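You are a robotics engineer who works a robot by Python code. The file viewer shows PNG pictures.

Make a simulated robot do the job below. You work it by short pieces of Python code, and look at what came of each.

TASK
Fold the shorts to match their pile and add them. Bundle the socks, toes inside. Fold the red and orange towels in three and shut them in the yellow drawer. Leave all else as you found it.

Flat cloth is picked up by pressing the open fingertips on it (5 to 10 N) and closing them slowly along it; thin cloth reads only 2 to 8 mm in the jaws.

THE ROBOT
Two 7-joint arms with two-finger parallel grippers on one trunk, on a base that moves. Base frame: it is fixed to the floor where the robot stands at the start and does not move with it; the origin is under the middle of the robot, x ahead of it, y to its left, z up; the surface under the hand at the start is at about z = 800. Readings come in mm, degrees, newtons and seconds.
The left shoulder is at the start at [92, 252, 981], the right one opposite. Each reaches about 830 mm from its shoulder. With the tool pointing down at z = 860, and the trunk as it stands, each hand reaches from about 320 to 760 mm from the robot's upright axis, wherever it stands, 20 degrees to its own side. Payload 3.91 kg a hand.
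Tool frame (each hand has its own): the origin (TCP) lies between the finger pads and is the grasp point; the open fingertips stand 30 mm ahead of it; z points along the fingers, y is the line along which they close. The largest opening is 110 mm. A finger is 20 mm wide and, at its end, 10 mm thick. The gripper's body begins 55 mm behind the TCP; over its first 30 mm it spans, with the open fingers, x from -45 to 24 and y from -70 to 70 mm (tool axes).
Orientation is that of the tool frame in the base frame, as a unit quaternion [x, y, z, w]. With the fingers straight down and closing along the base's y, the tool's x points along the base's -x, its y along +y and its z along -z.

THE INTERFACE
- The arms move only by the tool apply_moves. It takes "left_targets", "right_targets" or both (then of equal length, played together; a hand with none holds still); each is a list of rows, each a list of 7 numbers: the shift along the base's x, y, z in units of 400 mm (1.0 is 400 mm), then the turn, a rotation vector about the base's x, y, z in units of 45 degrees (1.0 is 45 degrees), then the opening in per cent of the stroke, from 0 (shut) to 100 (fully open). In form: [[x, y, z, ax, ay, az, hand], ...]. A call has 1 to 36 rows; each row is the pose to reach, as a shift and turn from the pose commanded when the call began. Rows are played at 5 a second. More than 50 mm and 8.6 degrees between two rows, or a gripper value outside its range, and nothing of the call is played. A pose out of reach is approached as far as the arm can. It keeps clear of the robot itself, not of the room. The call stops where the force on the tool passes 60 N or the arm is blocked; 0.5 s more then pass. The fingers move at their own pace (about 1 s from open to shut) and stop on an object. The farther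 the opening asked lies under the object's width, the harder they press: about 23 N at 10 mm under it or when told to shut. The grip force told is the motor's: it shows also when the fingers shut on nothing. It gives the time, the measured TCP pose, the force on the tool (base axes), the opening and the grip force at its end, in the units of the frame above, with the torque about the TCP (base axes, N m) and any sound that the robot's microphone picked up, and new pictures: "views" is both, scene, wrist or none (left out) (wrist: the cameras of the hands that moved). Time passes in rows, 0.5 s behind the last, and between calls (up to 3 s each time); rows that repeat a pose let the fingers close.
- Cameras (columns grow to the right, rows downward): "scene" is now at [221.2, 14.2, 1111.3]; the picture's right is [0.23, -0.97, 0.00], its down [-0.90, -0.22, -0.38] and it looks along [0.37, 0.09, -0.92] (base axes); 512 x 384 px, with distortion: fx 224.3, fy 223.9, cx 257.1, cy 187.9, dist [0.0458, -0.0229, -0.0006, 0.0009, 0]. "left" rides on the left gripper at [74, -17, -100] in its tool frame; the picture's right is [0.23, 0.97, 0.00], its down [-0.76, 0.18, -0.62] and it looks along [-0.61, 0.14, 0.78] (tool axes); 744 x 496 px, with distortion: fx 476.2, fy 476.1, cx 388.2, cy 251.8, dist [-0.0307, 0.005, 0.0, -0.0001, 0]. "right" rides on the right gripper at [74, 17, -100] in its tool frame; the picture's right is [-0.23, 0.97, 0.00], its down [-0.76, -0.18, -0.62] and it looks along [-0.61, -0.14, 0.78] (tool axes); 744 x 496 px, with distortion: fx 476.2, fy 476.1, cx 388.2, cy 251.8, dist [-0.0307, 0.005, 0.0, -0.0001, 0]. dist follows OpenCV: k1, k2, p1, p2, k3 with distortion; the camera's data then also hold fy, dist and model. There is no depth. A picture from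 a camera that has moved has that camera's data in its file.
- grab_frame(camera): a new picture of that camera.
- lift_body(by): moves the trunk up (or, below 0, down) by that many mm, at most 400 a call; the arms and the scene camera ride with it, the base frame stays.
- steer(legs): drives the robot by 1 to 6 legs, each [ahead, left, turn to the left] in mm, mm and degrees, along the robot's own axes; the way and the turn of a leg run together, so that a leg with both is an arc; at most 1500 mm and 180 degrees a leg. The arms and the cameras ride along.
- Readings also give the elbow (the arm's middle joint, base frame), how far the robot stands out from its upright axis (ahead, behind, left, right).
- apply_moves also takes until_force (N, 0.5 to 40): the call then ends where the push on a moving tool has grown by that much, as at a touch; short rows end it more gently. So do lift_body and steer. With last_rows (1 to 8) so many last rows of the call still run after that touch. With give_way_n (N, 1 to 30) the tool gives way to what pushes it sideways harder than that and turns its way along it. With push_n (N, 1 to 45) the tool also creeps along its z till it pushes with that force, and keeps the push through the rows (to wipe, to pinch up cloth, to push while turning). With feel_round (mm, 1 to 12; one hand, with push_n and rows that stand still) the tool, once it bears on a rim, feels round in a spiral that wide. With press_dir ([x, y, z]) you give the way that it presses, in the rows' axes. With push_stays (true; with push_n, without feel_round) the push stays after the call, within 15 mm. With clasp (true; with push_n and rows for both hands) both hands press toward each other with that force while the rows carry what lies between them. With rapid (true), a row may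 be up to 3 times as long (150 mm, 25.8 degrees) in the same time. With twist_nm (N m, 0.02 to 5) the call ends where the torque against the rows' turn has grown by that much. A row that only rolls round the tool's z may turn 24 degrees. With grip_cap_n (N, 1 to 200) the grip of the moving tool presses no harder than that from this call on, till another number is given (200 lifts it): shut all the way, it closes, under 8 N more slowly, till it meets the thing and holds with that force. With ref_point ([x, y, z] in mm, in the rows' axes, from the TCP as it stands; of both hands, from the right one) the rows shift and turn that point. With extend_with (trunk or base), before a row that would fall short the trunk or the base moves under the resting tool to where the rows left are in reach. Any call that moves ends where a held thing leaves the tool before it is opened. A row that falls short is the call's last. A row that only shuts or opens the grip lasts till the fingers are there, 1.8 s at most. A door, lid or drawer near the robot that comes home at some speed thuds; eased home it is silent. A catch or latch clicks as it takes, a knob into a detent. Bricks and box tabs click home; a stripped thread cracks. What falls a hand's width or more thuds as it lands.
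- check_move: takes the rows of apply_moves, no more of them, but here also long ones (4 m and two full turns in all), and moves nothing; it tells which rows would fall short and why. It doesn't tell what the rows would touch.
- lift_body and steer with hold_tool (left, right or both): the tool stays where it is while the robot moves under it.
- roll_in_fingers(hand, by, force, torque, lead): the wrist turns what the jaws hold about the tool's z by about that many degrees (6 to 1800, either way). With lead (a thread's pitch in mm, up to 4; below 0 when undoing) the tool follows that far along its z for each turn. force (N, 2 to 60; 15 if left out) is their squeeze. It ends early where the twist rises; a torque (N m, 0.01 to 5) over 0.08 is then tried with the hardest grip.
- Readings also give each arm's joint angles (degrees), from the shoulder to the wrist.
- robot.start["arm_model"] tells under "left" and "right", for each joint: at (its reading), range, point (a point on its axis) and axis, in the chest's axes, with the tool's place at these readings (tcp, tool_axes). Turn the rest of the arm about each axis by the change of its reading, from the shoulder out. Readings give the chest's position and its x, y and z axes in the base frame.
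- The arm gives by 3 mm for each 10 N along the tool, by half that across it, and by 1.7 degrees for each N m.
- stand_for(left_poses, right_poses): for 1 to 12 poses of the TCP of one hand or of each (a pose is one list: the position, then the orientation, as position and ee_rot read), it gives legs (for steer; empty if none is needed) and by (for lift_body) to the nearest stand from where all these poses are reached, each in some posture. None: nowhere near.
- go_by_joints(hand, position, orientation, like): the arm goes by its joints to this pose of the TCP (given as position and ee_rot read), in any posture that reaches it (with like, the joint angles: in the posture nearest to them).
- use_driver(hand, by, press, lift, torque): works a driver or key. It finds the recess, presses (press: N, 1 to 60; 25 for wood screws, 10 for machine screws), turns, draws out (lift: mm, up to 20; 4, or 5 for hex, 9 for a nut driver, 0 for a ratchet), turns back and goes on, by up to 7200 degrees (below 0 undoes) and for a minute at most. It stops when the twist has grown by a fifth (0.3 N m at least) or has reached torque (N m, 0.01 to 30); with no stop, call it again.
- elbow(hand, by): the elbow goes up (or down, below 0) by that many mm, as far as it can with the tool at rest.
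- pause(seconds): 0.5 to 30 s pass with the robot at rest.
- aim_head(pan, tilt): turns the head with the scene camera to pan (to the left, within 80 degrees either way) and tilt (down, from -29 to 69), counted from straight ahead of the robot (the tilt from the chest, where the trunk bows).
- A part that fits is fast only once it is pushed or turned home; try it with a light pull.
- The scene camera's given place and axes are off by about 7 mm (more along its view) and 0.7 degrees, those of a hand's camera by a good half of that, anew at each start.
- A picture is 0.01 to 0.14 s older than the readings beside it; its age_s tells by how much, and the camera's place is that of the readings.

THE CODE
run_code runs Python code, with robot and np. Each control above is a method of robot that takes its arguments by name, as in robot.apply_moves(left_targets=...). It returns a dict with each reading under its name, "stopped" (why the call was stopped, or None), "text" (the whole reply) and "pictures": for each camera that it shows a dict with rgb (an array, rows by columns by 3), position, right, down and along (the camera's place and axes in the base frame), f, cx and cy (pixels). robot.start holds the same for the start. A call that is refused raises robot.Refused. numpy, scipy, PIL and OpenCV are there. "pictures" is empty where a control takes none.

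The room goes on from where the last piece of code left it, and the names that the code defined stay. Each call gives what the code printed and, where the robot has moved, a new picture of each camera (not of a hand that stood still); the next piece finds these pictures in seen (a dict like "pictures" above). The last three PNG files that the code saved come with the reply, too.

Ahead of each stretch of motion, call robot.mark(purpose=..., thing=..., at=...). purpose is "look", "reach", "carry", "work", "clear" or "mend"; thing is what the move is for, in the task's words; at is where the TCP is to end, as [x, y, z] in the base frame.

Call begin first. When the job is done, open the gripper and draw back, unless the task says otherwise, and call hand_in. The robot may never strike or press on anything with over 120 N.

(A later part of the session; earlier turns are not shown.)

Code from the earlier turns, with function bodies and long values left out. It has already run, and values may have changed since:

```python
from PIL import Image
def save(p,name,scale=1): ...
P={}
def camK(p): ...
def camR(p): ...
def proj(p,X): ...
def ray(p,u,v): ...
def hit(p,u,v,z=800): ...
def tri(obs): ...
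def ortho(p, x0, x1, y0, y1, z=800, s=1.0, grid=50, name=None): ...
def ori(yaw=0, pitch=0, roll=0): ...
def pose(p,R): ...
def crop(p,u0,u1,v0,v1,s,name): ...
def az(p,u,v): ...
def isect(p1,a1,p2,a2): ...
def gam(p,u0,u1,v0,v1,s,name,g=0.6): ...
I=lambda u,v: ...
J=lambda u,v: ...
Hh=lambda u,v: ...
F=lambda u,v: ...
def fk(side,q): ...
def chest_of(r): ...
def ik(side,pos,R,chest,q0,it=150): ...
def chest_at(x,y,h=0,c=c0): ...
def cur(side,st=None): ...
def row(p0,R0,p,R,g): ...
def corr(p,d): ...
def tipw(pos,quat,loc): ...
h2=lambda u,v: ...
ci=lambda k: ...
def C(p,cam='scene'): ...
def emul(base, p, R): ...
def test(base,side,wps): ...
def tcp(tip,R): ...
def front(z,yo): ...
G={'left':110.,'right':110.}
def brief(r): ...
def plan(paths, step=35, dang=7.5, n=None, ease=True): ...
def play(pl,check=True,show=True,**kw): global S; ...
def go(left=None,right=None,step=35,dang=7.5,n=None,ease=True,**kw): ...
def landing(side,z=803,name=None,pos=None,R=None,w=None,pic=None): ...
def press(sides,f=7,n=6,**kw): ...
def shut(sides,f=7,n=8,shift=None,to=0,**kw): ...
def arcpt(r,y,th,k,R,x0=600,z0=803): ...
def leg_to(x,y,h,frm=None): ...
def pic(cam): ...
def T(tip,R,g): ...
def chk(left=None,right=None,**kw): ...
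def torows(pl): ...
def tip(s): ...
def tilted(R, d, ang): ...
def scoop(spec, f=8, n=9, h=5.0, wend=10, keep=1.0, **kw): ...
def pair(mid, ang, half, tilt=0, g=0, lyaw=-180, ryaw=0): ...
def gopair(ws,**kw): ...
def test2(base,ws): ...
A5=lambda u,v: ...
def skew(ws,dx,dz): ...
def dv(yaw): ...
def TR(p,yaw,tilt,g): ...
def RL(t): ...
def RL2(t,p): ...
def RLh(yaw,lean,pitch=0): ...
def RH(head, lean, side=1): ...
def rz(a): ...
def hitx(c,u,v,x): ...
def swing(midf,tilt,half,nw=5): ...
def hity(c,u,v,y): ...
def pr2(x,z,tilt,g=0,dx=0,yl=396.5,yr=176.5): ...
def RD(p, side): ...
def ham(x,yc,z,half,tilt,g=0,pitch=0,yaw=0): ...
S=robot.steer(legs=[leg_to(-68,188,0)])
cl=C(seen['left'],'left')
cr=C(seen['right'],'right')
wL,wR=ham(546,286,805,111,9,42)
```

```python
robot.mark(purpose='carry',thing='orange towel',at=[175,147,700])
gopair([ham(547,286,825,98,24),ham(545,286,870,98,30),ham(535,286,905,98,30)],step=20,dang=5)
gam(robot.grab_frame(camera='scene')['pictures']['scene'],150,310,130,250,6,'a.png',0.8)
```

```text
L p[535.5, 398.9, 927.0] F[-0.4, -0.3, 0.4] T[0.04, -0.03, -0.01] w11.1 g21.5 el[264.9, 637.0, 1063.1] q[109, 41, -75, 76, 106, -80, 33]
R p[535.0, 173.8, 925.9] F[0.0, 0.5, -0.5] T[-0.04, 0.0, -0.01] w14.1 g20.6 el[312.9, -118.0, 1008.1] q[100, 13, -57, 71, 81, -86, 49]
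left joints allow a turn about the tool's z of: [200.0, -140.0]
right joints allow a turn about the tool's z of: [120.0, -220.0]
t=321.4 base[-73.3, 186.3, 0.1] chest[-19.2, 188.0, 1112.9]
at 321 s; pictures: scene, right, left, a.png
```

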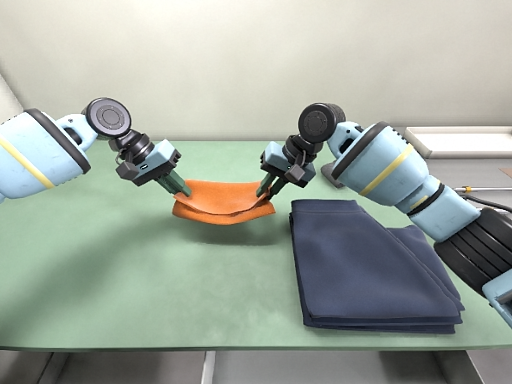

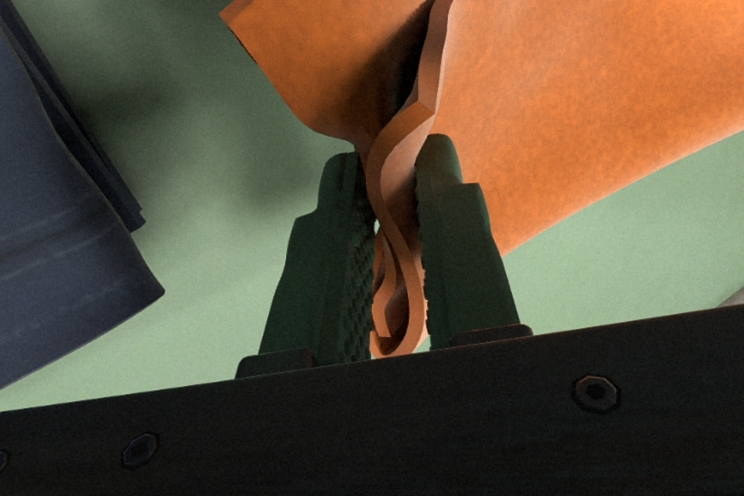

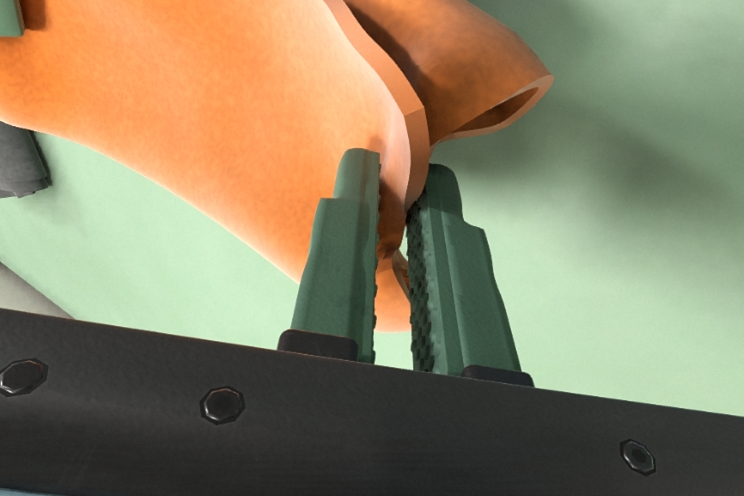

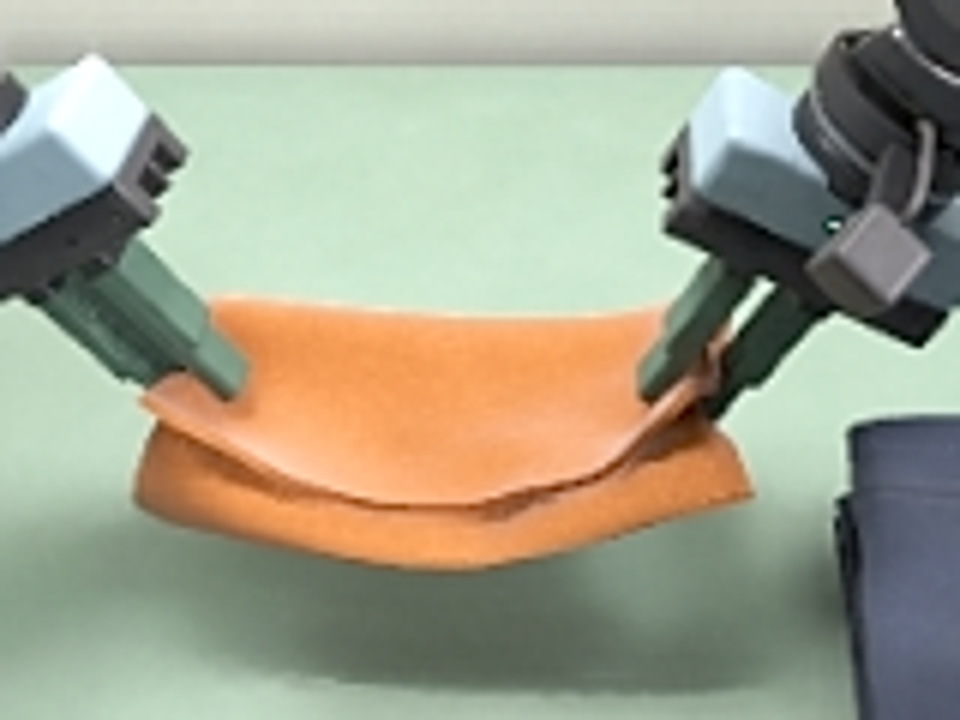

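```python
b=(-290,-15,0)
print(test2(b,[ham(175,50,900,99,28),ham(175,50,750,99,28),ham(175,50,668,99,22),ham(175,50,672,135,5),ham(175,50,850,135,5)]))
robot.mark(purpose='carry',thing='orange towel',at=[175,160,700])
gopair([ham(520,276,935,100,28)],step=20,show=False)
S=robot.steer(legs=[leg_to(*b)]); brief(S)
P['d4']=S['pictures']['scene']
```

```text
every row is in reach
L p[300.8, 189.6, 961.1] F[-1.0, -0.8, 0.5] T[0.07, -0.1, 0.02] w11.1 g22.1 el[44.0, 442.1, 1077.9] q[112, 42, -74, 82, 105, -83, 38]
R p[300.5, -39.1, 961.9] F[0.2, 0.2, -0.4] T[0.03, 0.02, 0.0] w14.1 g20.5 el[96.1, -334.0, 1025.0] q[103, 16, -57, 76, 84, -90, 54]
t=325.4 base[-290.7, -9.1, -0.0] chest[-238.7, -13.2, 1113.1]
at 325 s; pictures: scene, right, left
```

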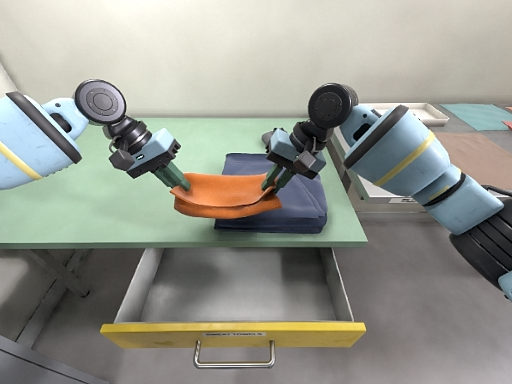

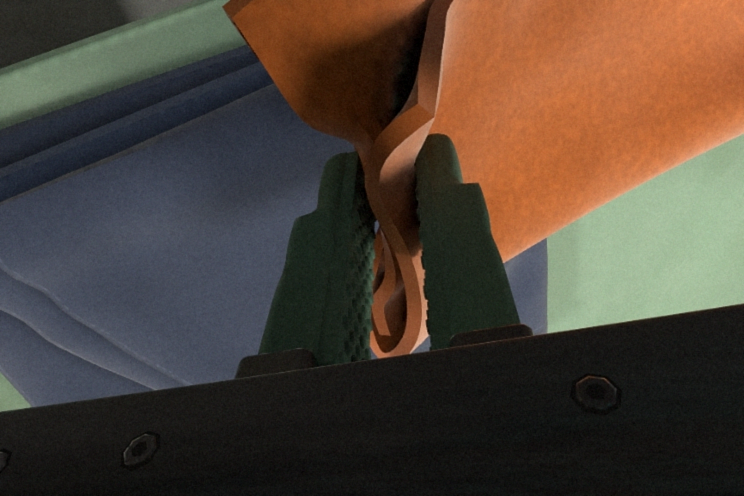

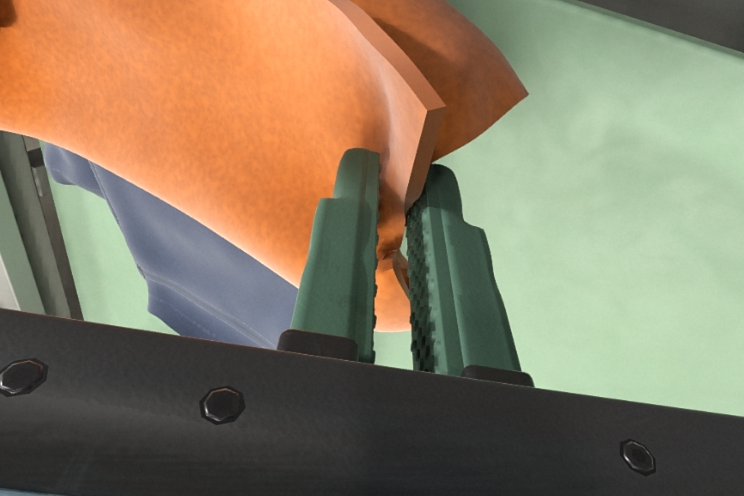

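```python
gam(P['d4'],90,380,230,380,4,'a.png',0.8)
a=C(P['d4']);b_=C(P['d3'])
for z in (645,655,665,675): print(z,hit(a,161,254,z).round(),hit(a,139,318,z).round(),hit(b_,190,233,z).round(),'|',hit(a,321.5,252,z).round(),hit(a,336.5,318,z).round(),hit(b_,338,232,z).round())
print('walls',hit(a,145.5,250,745).round(),hit(a,115,322,745).round(),hit(a,333,250,745).round(),hit(a,353,320,745).round())
print('front',hit(a,240,322.5,765).round(),hit(a,240,331,765).round(),'table',hit(a,150,243,800).round(),hit(a,340,241.5,800).round())
print(tri([(a,100,331),(b_,147,300)]),tri([(a,366,330),(b_,388,298)]))
```

```text
645 [313. 310. 645.] [129. 304. 645.] [334. 305. 645.] | [ 325. -204.  645.] [ 134. -202.  645.] [ 344. -208.  645.]
655 [307. 305. 655.] [126. 300. 655.] [327. 302. 655.] | [ 319. -200.  655.] [ 130. -198.  655.] [ 336. -204.  655.]
665 [301. 300. 665.] [123. 295. 665.] [319. 298. 665.] | [ 312. -197.  665.] [ 127. -195.  665.] [ 329. -200.  665.]
675 [294. 295. 675.] [119. 290. 675.] [312. 294. 675.] | [ 306. -194.  675.] [ 124. -192.  675.] [ 321. -195.  675.]
walls [264. 307. 745.] [ 89. 305. 745.] [ 269. -204.  745.] [  97. -204.  745.]
front [ 82.  37. 765.] [ 67.  36. 765.] table [249. 273. 800.] [ 258. -207.  800.]
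(array([ 63.9, 311.8, 770. ]), [[0.2, 0.5], [-0.2, -0.4]]) (array([  69.3, -211.2,  777.7]), [[-0.1, -0.1], [0.1, 0.1]])
at 325 s; pictures: a.png
```

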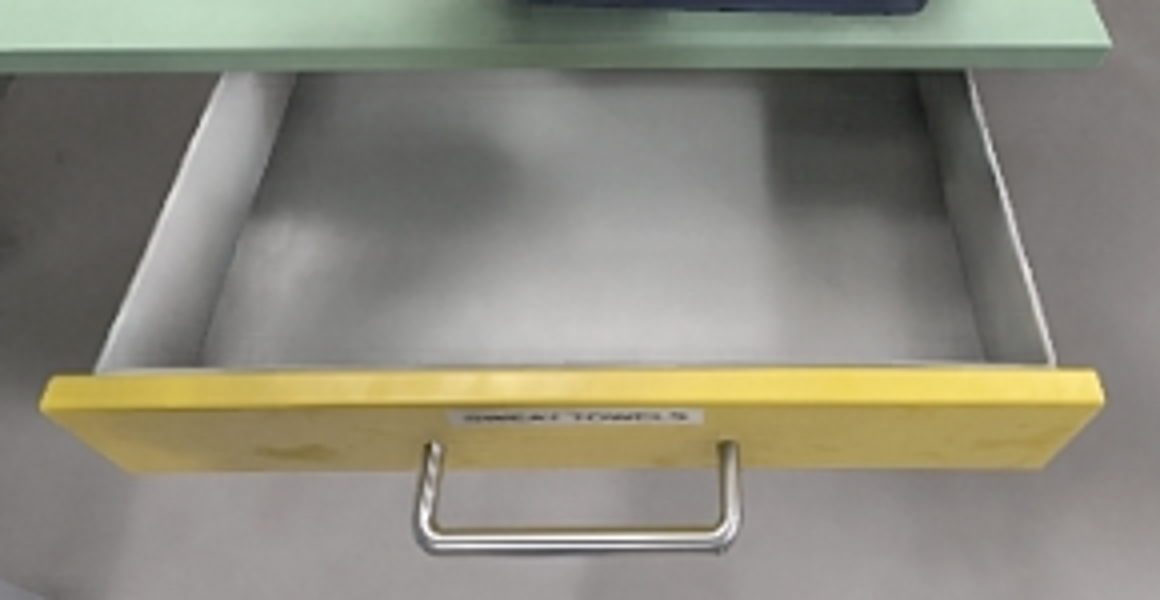

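```python
robot.mark(purpose='carry',thing='orange towel',at=[172,160,698])
gopair([ham(225,62,930,100,28),ham(178,51,880,100,27),ham(172,50,800,100,25),ham(172,50,700,99,22)],step=32,dang=6)
gopair([ham(172,50,655,99,20)],step=6,until_force=3)
print(S['stopped'],tip('left'),tip('right'))
```

```text
L p[171.9, 159.5, 728.0] F[0.1, -0.2, 0.3] T[-0.01, 0.0, -0.04] w10.9 g21.6 el[-6.0, 468.1, 985.8] q[91, 48, -87, 104, 80, -59, 53]
R p[172.2, -59.9, 727.3] F[-0.1, 0.3, -0.7] T[0.01, -0.02, -0.01] w13.9 g20.4 el[10.0, -394.0, 900.1] q[76, 28, -68, 99, 63, -74, 62]
left joints allow a turn about the tool's z of: [220.0, -120.0]
right joints allow a turn about the tool's z of: [150.0, -240.0]
t=328.3 base[-290.9, -9.2, -0.0] chest[-238.4, -13.4, 1112.4]
L p[172.2, 159.6, 698.9] F[-0.4, 0.5, 1.8] T[-0.04, -0.08, -0.01] w10.9 g21.6 el[-5.8, 459.9, 973.1] q[88, 47, -88, 101, 77, -57, 53]
R p[172.1, -59.8, 698.4] F[0.1, 0.3, 0.1] T[-0.01, 0.02, 0.0] w13.9 g21.1 el[8.0, -387.9, 893.9] q[76, 26, -71, 96, 61, -72, 61]
left joints allow a turn about the tool's z of: [220.0, -120.0]
right joints allow a turn about the tool's z of: [150.0, -240.0]
stopped in row 8 (left hand): the force on the tool changed by as much as was asked; the commanded pose now lies on the row's line, as far along as the tool got
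t=330.5 base[-290.9, -9.2, -0.0] chest[-238.8, -12.9, 1112.8]
stopped in row 8 (left hand): the force on the tool changed by as much as was asked; the commanded pose now lies on the row's line, as far along as the tool got [172.4 149.  670.8] [172.  -49.2 670.3]
at 330 s; pictures: scene, right, left
```

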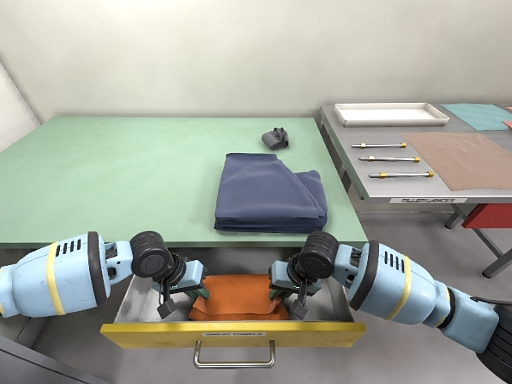

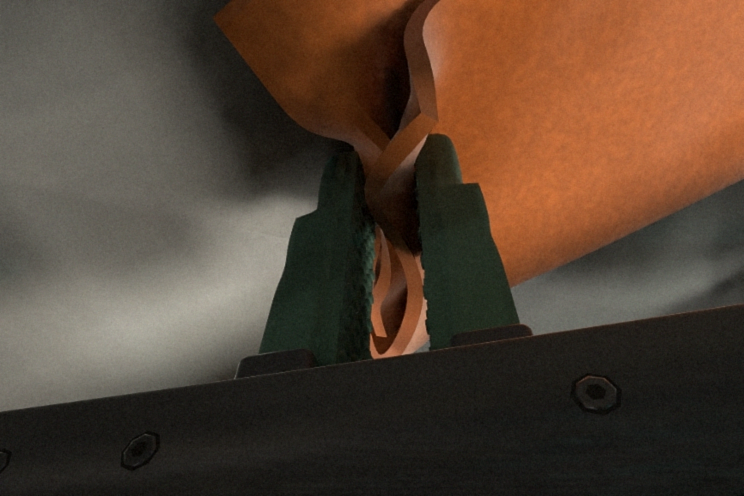

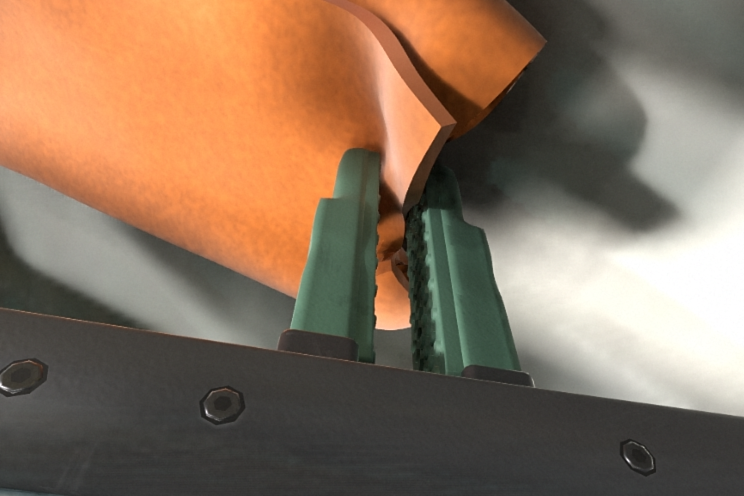

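```python
robot.mark(purpose='clear',thing='orange towel',at=[172,190,900])
G['left']=11.;G['right']=13.
ws=[ham(172,50,675,104,16,23),ham(172,50,678,113,10,36),ham(172,50,680,138,5,36),ham(172,50,705,146,3,36),ham(175,50,790,148,2,36),ham(185,45,870,148,2,36)]
gopair(ws,step=25,dang=6)
P['d5']=robot.grab_frame(camera='scene')['pictures']['scene']
gam(P['d5'],140,340,230,350,5,'a.png',0.8)
ortho(C(P['d5']),50,300,-130,230,z=677,s=2.5,name='b.png');
```

```text
L p[185.3, 195.1, 899.9] F[-0.3, 0.0, 0.1] T[0.01, -0.04, -0.01] w36.1 g0.3 el[24.1, 464.1, 1072.1] q[111, 48, -82, 112, 86, -92, 64]
R p[184.8, -103.2, 900.3] F[-0.2, 0.2, -0.5] T[-0.02, -0.04, 0.03] w35.7 g0.1 el[77.1, -391.1, 1024.0] q[103, 27, -72, 106, 78, -102, 75]
left joints allow a turn about the tool's z of: [230.0, -110.0]
right joints allow a turn about the tool's z of: [100.0, -240.0]
t=333.5 base[-290.9, -9.2, -0.0] chest[-238.7, -12.9, 1113.3]
at 333 s; pictures: scene, right, left, a.png, b.png
```

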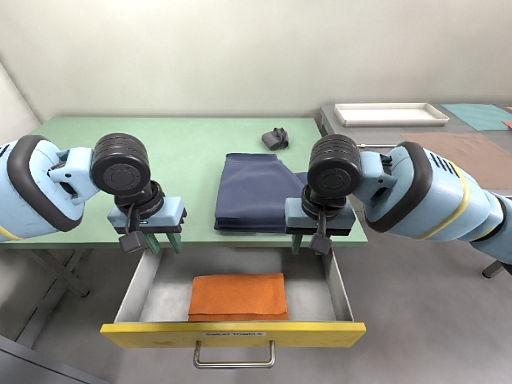

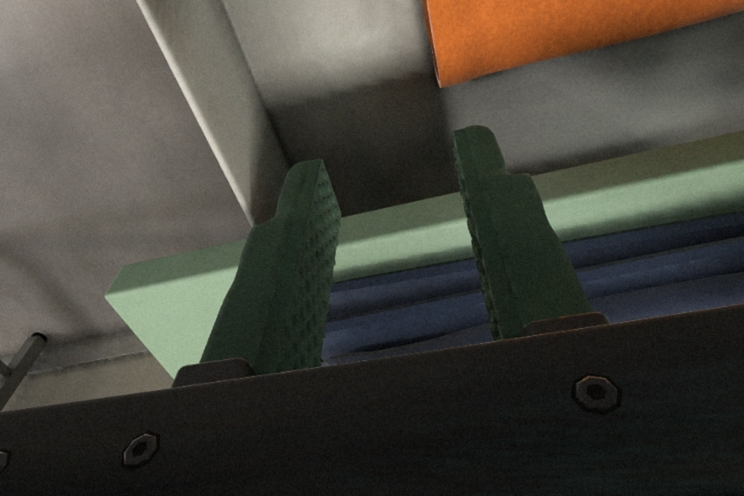

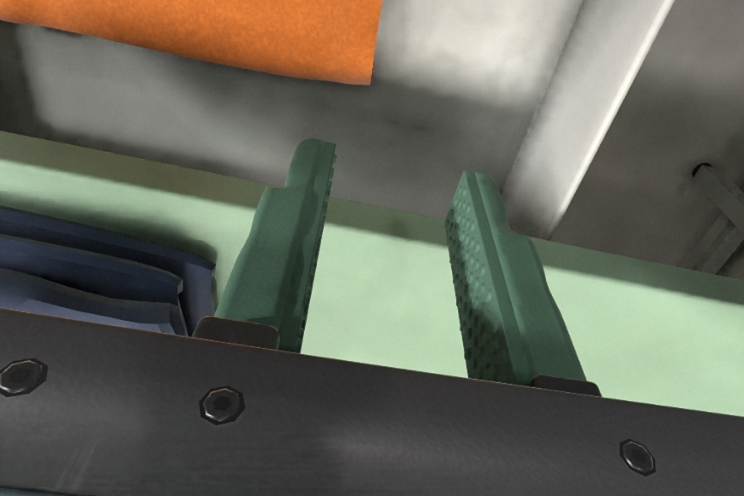

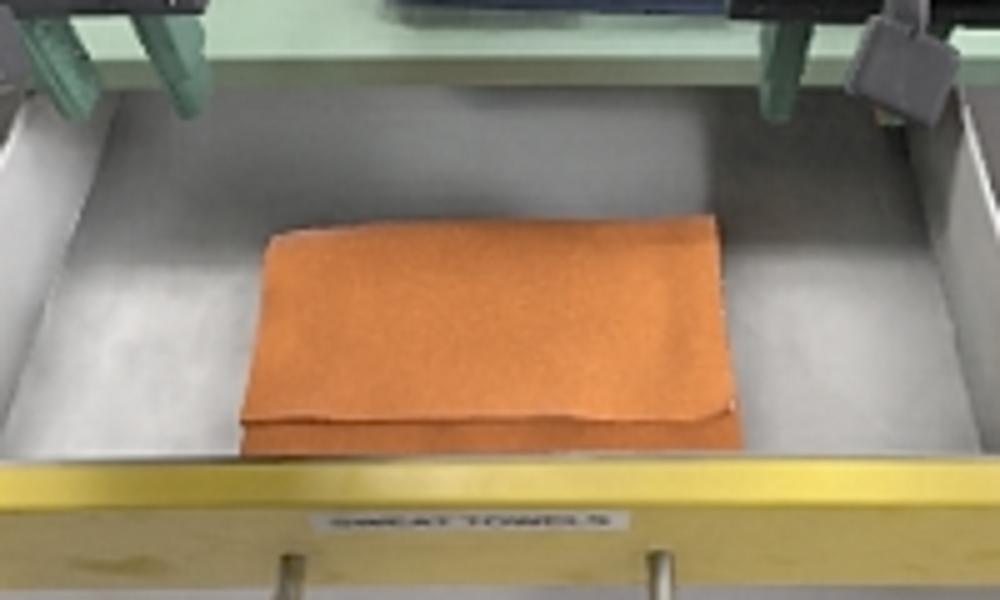

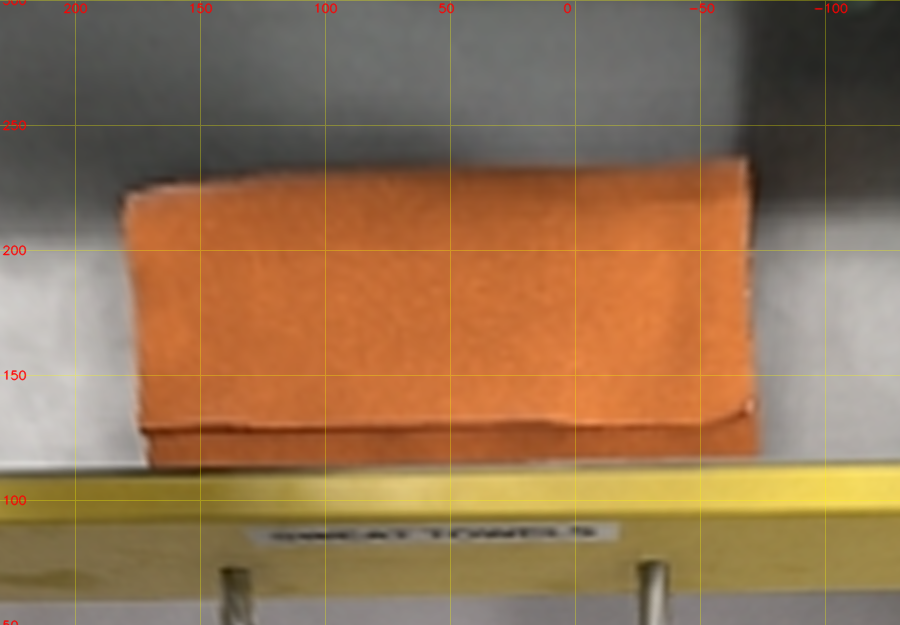

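```python
robot.mark(purpose='look',thing='red towel',at=[float(x) for x in cur('right')[0]])
S=robot.aim_head(pan=-52,tilt=30)
P['r3']=S['pictures']['scene']
gam(P['r3'],0,512,0,384,2,'a.png',0.9)
gam(P['r3'],180,320,100,200,7,'b.png',0.9)
```

```text
at 335 s; pictures: scene, a.png, b.png
```

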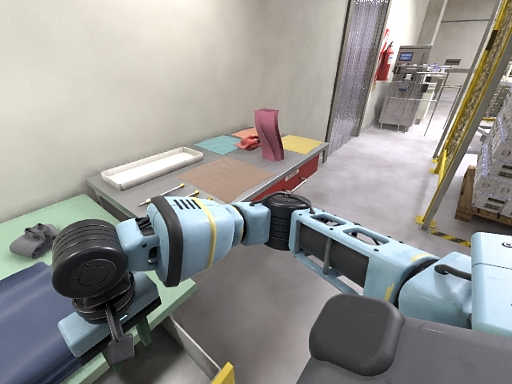

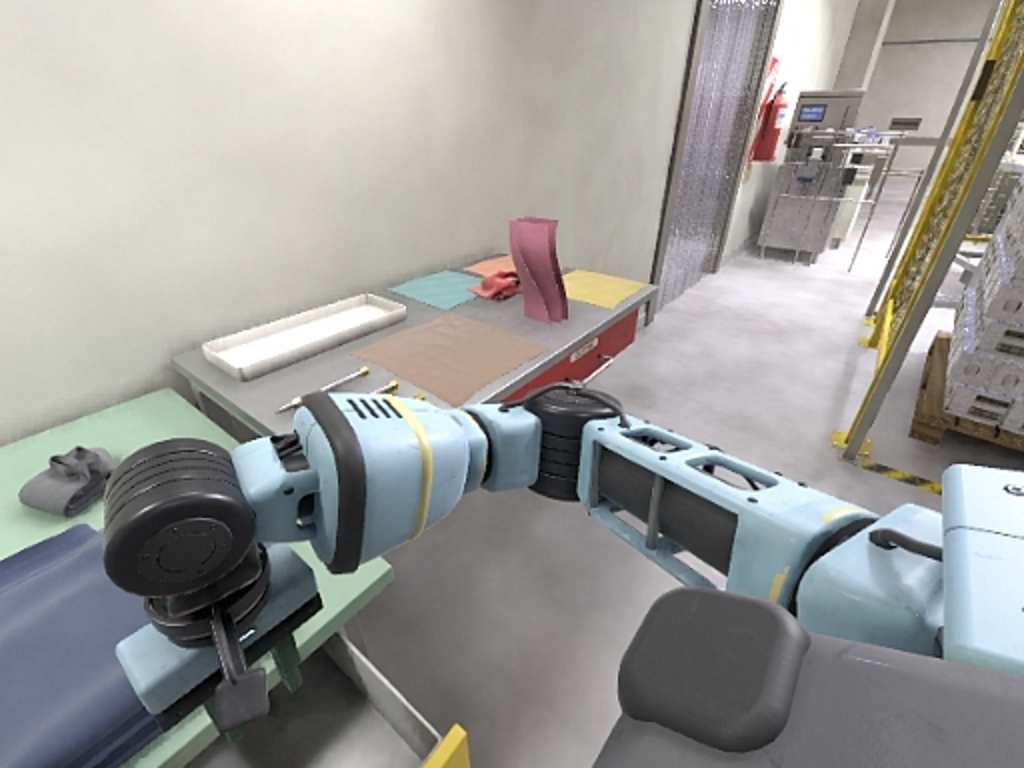

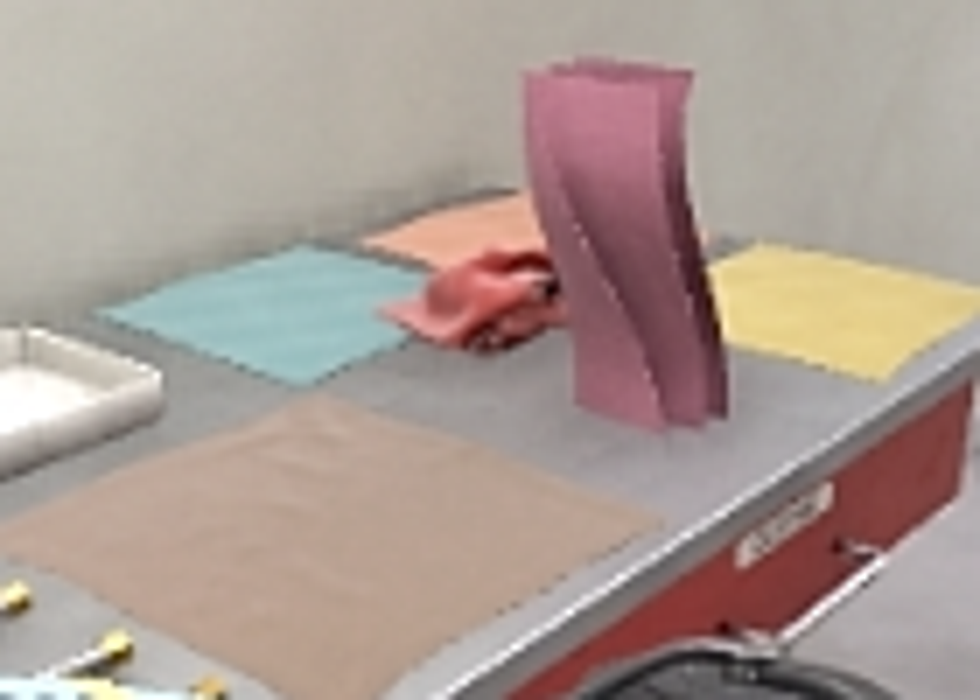

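```python
r3=C(P['r3']); f=lambda a,b:(180+a/7,100+b/7)
print('vase base',[hit(r3,*f(a,b),855).round().tolist() for a,b in [(575,408),(662,435),(705,428),(730,418)]])
print('vase top',[hit(r3,*f(a,b),1090).round().tolist() for a,b in [(524,73),(660,82),(693,72),(577,58)]])
print('red',[hit(r3,*f(a,b),z).round().tolist() for a,b,z in [(380,312,862),(490,352,858),(562,322,860),(490,250,900),(545,255,895)]])
print('teal',[hit(r3,*f(a,b),856).round().tolist() for a,b in [(92,314),(305,387),(310,246)]])
print('salmon',[hit(r3,*f(a,b),856).round().tolist() for a,b in [(360,243),(490,190),(712,235)]])
print('yellow',[hit(r3,*f(a,b),856).round().tolist() for a,b in [(760,243),(885,383),(322.5*7-1260,(143-100)*7)]])
print('table corner',hit(r3,328.5,143.5,855).round())
print('handle',tri([(r3,*f(882,557)),(C(P['l']),399,149)]),tri([(r3,*f(770,652)),(C(P['l']),375,160)]))
print('fence post',hit(r3,425,228,0).round(),hit(C(P['r1']),393,263,0).round())
k=C(P['k']);print('purple table',hit(k,389,175.5,800).round(),hit(k,492,252,800).round(),tri([(k,389,175.5),(C(P['g']),439,198)]))
```

```text
vase base [[555.0, -942.0, 855.0], [476.0, -942.0, 855.0], [459.0, -972.0, 855.0], [455.0, -998.0, 855.0]]
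vase top [[591.0, -927.0, 1090.0], [504.0, -962.0, 1090.0], [506.0, -1002.0, 1090.0], [595.0, -991.0, 1090.0]]
red [[799.0, -992.0, 862.0], [673.0, -986.0, 858.0], [668.0, -1074.0, 860.0], [759.0, -1089.0, 900.0], [724.0, -1120.0, 895.0]]
teal [[993.0, -845.0, 856.0], [737.0, -844.0, 856.0], [992.0, -1099.0, 856.0]]
salmon [[963.0, -1137.0, 856.0], [990.0, -1363.0, 856.0], [715.0, -1374.0, 856.0]]
yellow [[665.0, -1381.0, 856.0], [399.0, -1129.0, 856.0], [414.0, -1363.0, 856.0]]
table corner [  383. -1379.   855.]
handle (array([  335.9, -1026.6,   768.2]), [[0.0, 0.0], [0.0, -0.0]]) (array([ 331. , -859.1,  769.5]), [[-0.4, -0.2], [0.5, 0.3]])
fence post [ -285. -2222.     0.] [ -276. -2274.     0.]
purple table [ -625. -1542.   800.] [-640. -787.  800.] (array([ -629.8, -1555.5,   797.3]), [[0.0, -0.1], [-0.0, 0.2]])
at 335 s; pictures: none, as the robot has not moved
```

```python
robot.mark(purpose='reach',thing='red towel',at=[720,-1070,920])
S=robot.steer(legs=[leg_to(-220,-1100,0)]); brief(S)
S=robot.aim_head(pan=0,tilt=38)
P['r4']=S['pictures']['scene']
gam(P['r4'],190,330,70,190,7,'b.png',0.9)
```

```text
L p[249.9, -899.0, 899.6] F[0.2, 0.1, 0.3] T[-0.02, 0.05, -0.01] w36.1 g0.1 el[92.9, -628.0, 1071.9] q[111, 48, -82, 112, 86, -92, 64]
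R p[246.1, -1197.0, 899.9] F[-0.2, 0.3, -0.3] T[-0.03, -0.04, 0.02] w35.7 g0.0 el[134.8, -1484.2, 1023.0] q[103, 27, -72, 106, 78, -102, 75]
t=345.0 base[-229.2, -1098.5, -0.6] chest[-175.9, -1101.3, 1113.4]
at 347 s; pictures: scene, right, left, b.png
```

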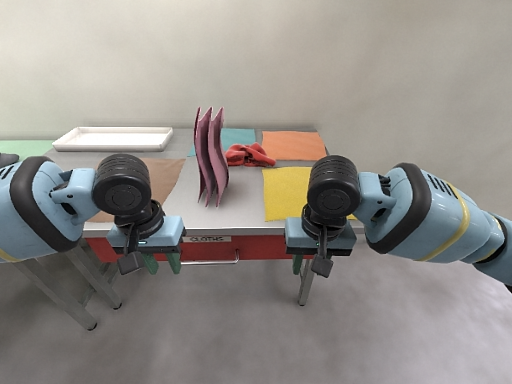

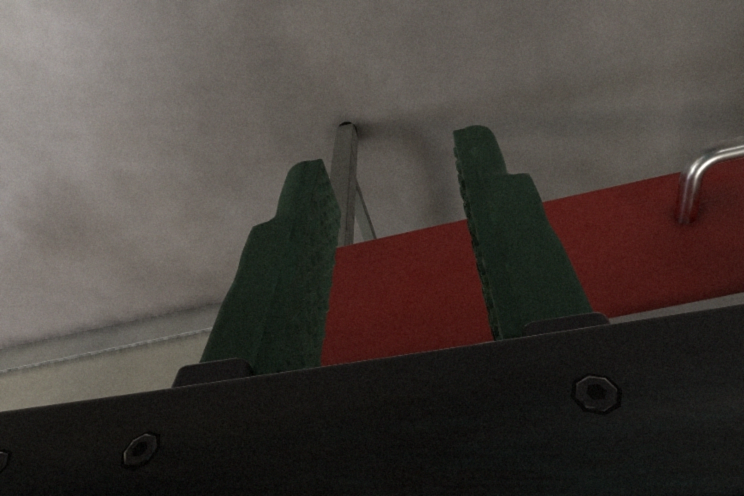

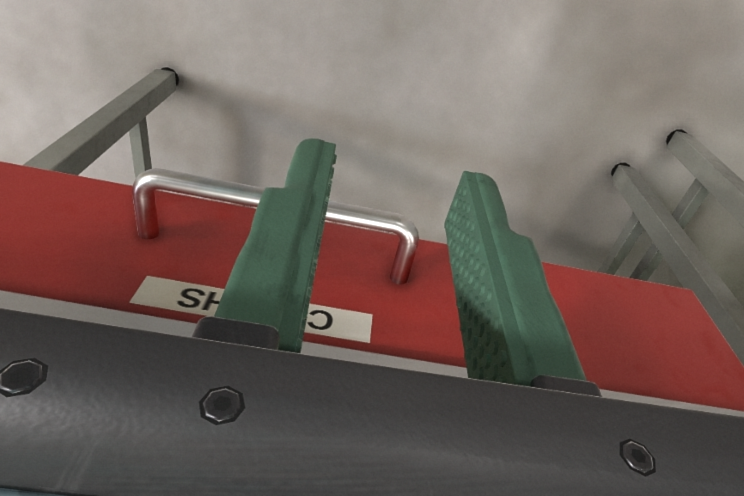

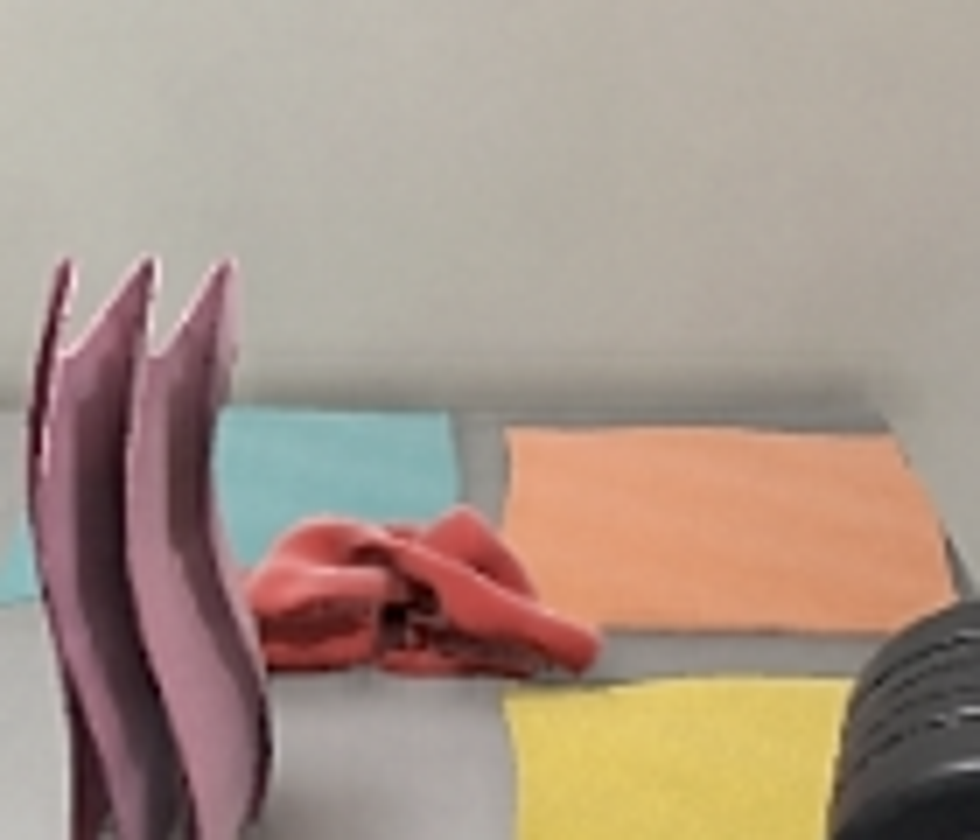

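```python
r4=C(P['r4']); g=lambda a,b:(190+a/7,70+b/7)
print('holder top',[hit(r4,*g(a,b),1090).round().tolist() for a,b in [(68,258),(228,258),(65,358),(150,358)]])
print('holder base',[hit(r4,u,v,855).round().tolist() for u,v in [(199,202),(206,206),(219,206),(229,178)]])
w=hitx(r4,*g(272,740),500); print('bulge',w.round(),hitx(r4,*g(28,470),540).round())
print('red',[hit(r4,*g(a,b),z).round().tolist() for a,b,z in [(265,672,858),(590,672,858),(600,640,875),(465,510,900),(330,518,900)]])
bx,by,_=S['robot x, y, heading']
Lw=[T([bx+440,by+260,950],ori(0),36),T([bx+400,by+320,1010],ori(0),36)]
Rw=[T([bx+470,by-65,950],ori(0),40),T([bx+460,by-35,1005],ori(0),45)]
robot.mark(purpose='reach',thing='red towel',at=[720,-1070,920])
go(left=Lw,right=Rw,step=40)
S=robot.steer(legs=[leg_to(150,-1100,0)]); brief(S)
P['r5']=S['pictures']['scene'];P['r5R']=S['pictures']['right'] if 'right' in S['pictures'] else robot.grab_frame(camera='right')['pictures']['right']
```

```text
holder top [[593.0, -938.0, 1090.0], [594.0, -999.0, 1090.0], [494.0, -956.0, 1090.0], [495.0, -984.0, 1090.0]]
holder base [[476.0, -923.0, 855.0], [459.0, -946.0, 855.0], [459.0, -983.0, 855.0], [597.0, -998.0, 855.0]]
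bulge [  500. -1013.   932.] [ 540. -924. 1028.]
red [[667.0, -987.0, 858.0], [667.0, -1153.0, 858.0], [671.0, -1158.0, 875.0], [764.0, -1089.0, 900.0], [755.0, -1017.0, 900.0]]
L p[170.3, -778.2, 1039.7] F[0.3, 0.1, -0.1] T[-0.01, 0.06, -0.01] w36.1 g0.1 el[-11.1, -550.1, 1125.2] q[125, 70, -71, 124, 105, -108, 57]
R p[230.3, -1133.5, 1035.1] F[-0.4, -0.2, -0.3] T[0.03, -0.07, 0.01] w44.5 g0.0 el[159.0, -1427.0, 1161.0] q[129, 17, -80, 98, 101, -101, 82]
left joints allow a turn about the tool's z of: [230.0, -110.0]
right joints allow a turn about the tool's z of: [90.0, -250.0]
t=348.3 base[-229.2, -1098.6, -0.6] chest[-176.1, -1101.9, 1113.2]
L p[547.6, -777.0, 1039.7] F[-0.3, 0.3, 0.1] T[-0.02, -0.03, 0.0] w36.1 g0.1 el[363.9, -549.9, 1126.0] q[125, 70, -71, 124, 105, -108, 57]
R p[611.1, -1131.7, 1034.7] F[0.0, 0.4, -0.5] T[-0.06, -0.02, 0.03] w44.5 g0.0 el[541.9, -1425.8, 1161.1] q[129, 17, -80, 98, 101, -101, 82]
t=351.0 base[153.2, -1107.6, -0.1] chest[204.8, -1104.3, 1113.2]
at 351 s; pictures: scene, right, left
```

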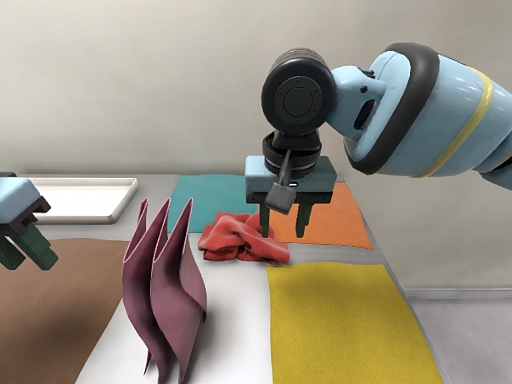

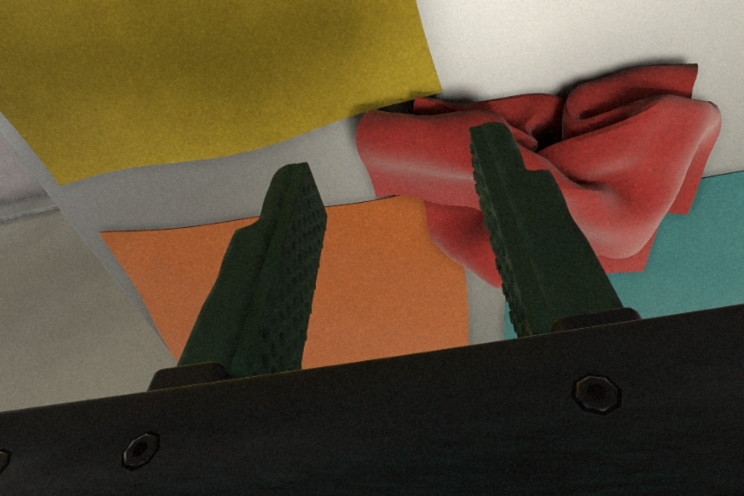

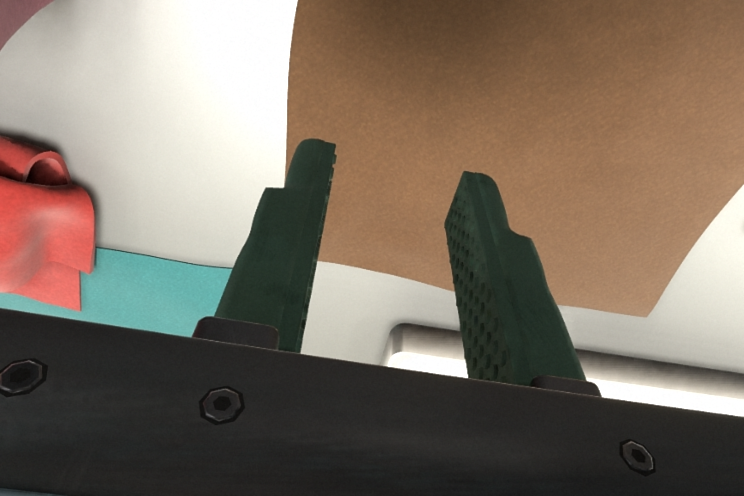

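```python
P['r5L']=seen['left'];P['r5R']=seen['right'];P['r5']=seen['scene']
im=P['r5R']['rgb'].astype(float); im=(255*(im/255)**.6).astype(np.uint8)
Image.fromarray(im[40:310,335:744]).resize((409*3,270*3),Image.BICUBIC).save('a.png')
gam(P['r5'],185,305,195,280,10,'b.png',0.8)
gam(P['r5L'],0,130,115,325,5,'c.png',1.2)
```

```text
at 351 s; pictures: a.png, b.png, c.png
```

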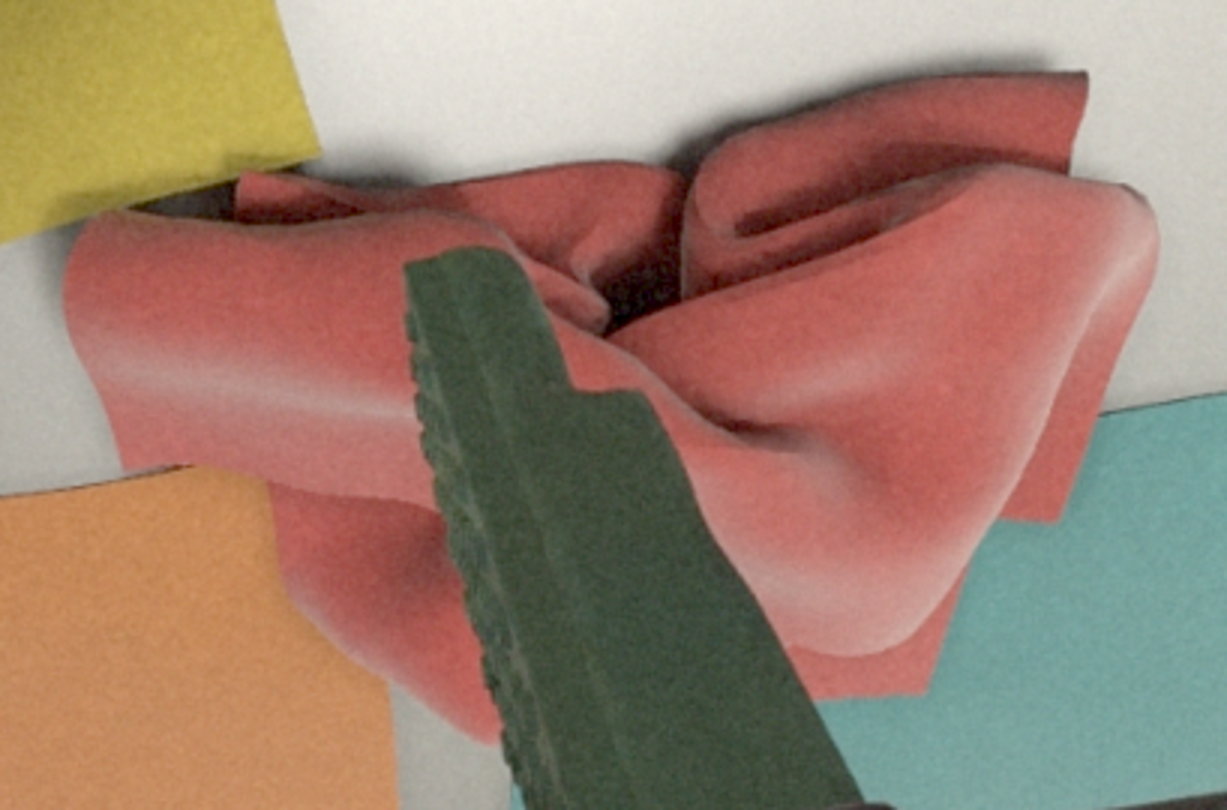

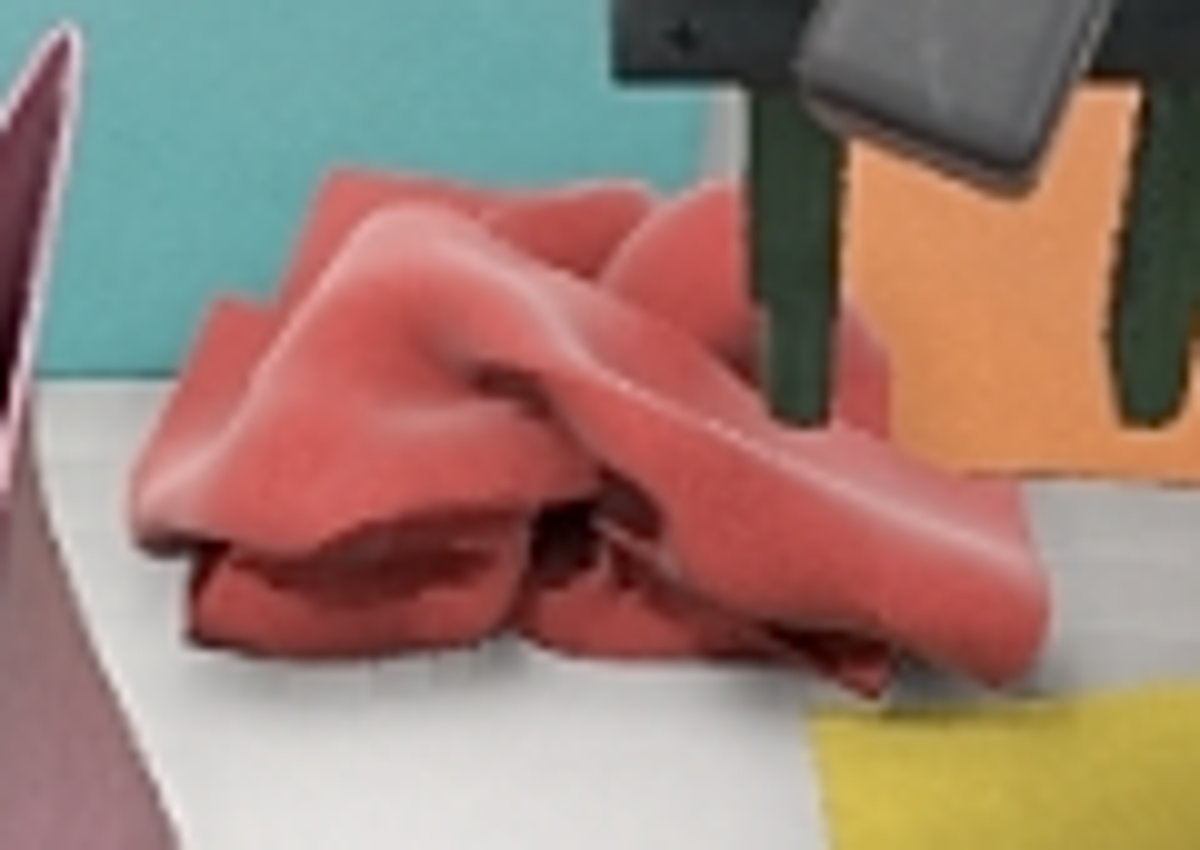

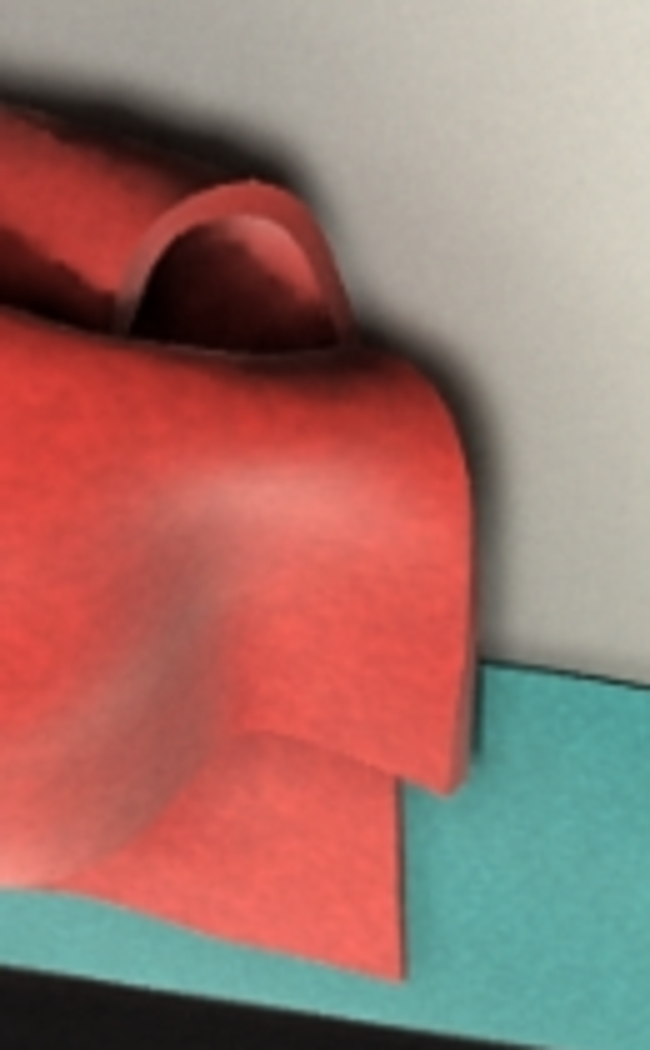

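```python
cr=C(P['r5R'],'right');cl=C(P['r5L'],'left');sc=C(P['r5'])
A_=lambda a,b:(335+a/3,40+b/3); B_=lambda a,b:(185+a/10,195+b/10); C_=lambda a,b:(a/5,115+b/5)
print('K1',tri([(cr,*A_(1060,522)),(sc,*B_(215,298)),(cl,*C_(450,798))]))
print('K2',tri([(cr,*A_(927,694)),(sc,*B_(333,170)),(cl,*C_(405,982))]))
print('K3',tri([(cr,*A_(124,471)),(sc,*B_(1020,480))]),hit(cr,*A_(124,471),859).round(1))
print('K4',tri([(cr,*A_(240,173)),(sc,*B_(877,698))]))
print('tube top',tri([(cr,*A_(68,310)),(sc,*B_(1048,600))]))
print('tube nose',tri([(cr,*A_(105,213)),(sc,*B_(1005,688))]))
print('yellow corner',tri([(cr,*A_(320,157)),(sc,*B_(808,712))]))
print('orange edge',[hit(cr,*A_(a,b),856).round(1).tolist() for a,b in [(0,496),(100,481),(190,466)]])
print('lower layer edge',hit(cr,*A_(270,485),860).round(1),hit(cr,*A_(237,220),860).round(1))
print('short edge',hit(cr,*A_(200,467),861).round(1),hit(cr,*A_(270,483),864).round(1))
```

```text
K1 (array([ 750.9, -961.3,  874.8]), [[-1.5, -3.7], [-0.1, -1.2], [0.1, -0.6]])
K2 (array([ 804.4, -981. ,  866.8]), [[-2.4, -3.0], [-0.5, -1.0], [-0.4, -0.4]])
K3 (array([  706.7, -1159.3,   858. ]), [[0.3, -0.0], [0.1, 0.0]]) [  706.1 -1159.3   859. ]
K4 (array([  642.9, -1122. ,   865.6]), [[0.4, 0.0], [0.1, 0.0]])
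tube top (array([  654. , -1157.6,   885.3]), [[0.2, -0.0], [0.1, -0.0]])
tube nose (array([  643.7, -1148.6,   868.8]), [[-0.2, 0.0], [-0.1, -0.0]])
yellow corner (array([  647.3, -1107. ,   853.8]), [[-1.0, -0.2], [-0.2, -0.1]])
orange edge [[708.1, -1188.6, 856.0], [709.3, -1165.6, 856.0], [709.9, -1145.1, 856.0]]
lower layer edge [  716.2 -1128.3   860. ] [  654.2 -1124.5   860. ]
short edge [  707.6 -1142.5   861. ] [  713.1 -1128.1   864. ]
at 351 s; pictures: none, as the robot has not moved
```

```python
RK=tilted(ori(0),[0,1],5); tK=np.array([693,-1149,858.])
robot.mark(purpose='reach',thing='red towel',at=[float(v) for v in tcp(tK,RK)])
go(right=[T([675,-1146,950],RK,36),T([693,-1149,893],RK,32)],step=32)
landing('right',857,'b.png',pos=tcp(tK,RK),R=RK,w=32,pic=S['pictures']['right'] if 'right' in S['pictures'] else robot.grab_frame(camera='right')['pictures']['right']);
im=np.array(Image.open('b.png')).astype(float); Image.fromarray((255*(im/255)**.6).astype(np.uint8)[0:300,220:620]).resize((1200,900),Image.BICUBIC).save('b.png')
```

```text
L p[547.3, -777.0, 1040.1] F[-0.2, -0.1, 0.1] T[0.01, -0.02, -0.01] w36.1 g0.1 el[363.9, -551.0, 1125.1] q[125, 70, -71, 124, 105, -108, 57]
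R p[693.3, -1151.8, 922.8] F[0.2, 0.3, 0.0] T[-0.04, 0.02, 0.02] w31.5 g0.2 el[545.2, -1438.0, 1093.0] q[117, 19, -85, 86, 90, -89, 67]
right joints allow a turn about the tool's z of: [100.0, -230.0]
t=352.8 base[153.5, -1107.6, -0.1] chest[204.4, -1104.3, 1112.6]
at 353 s; pictures: scene, right, b.png
```

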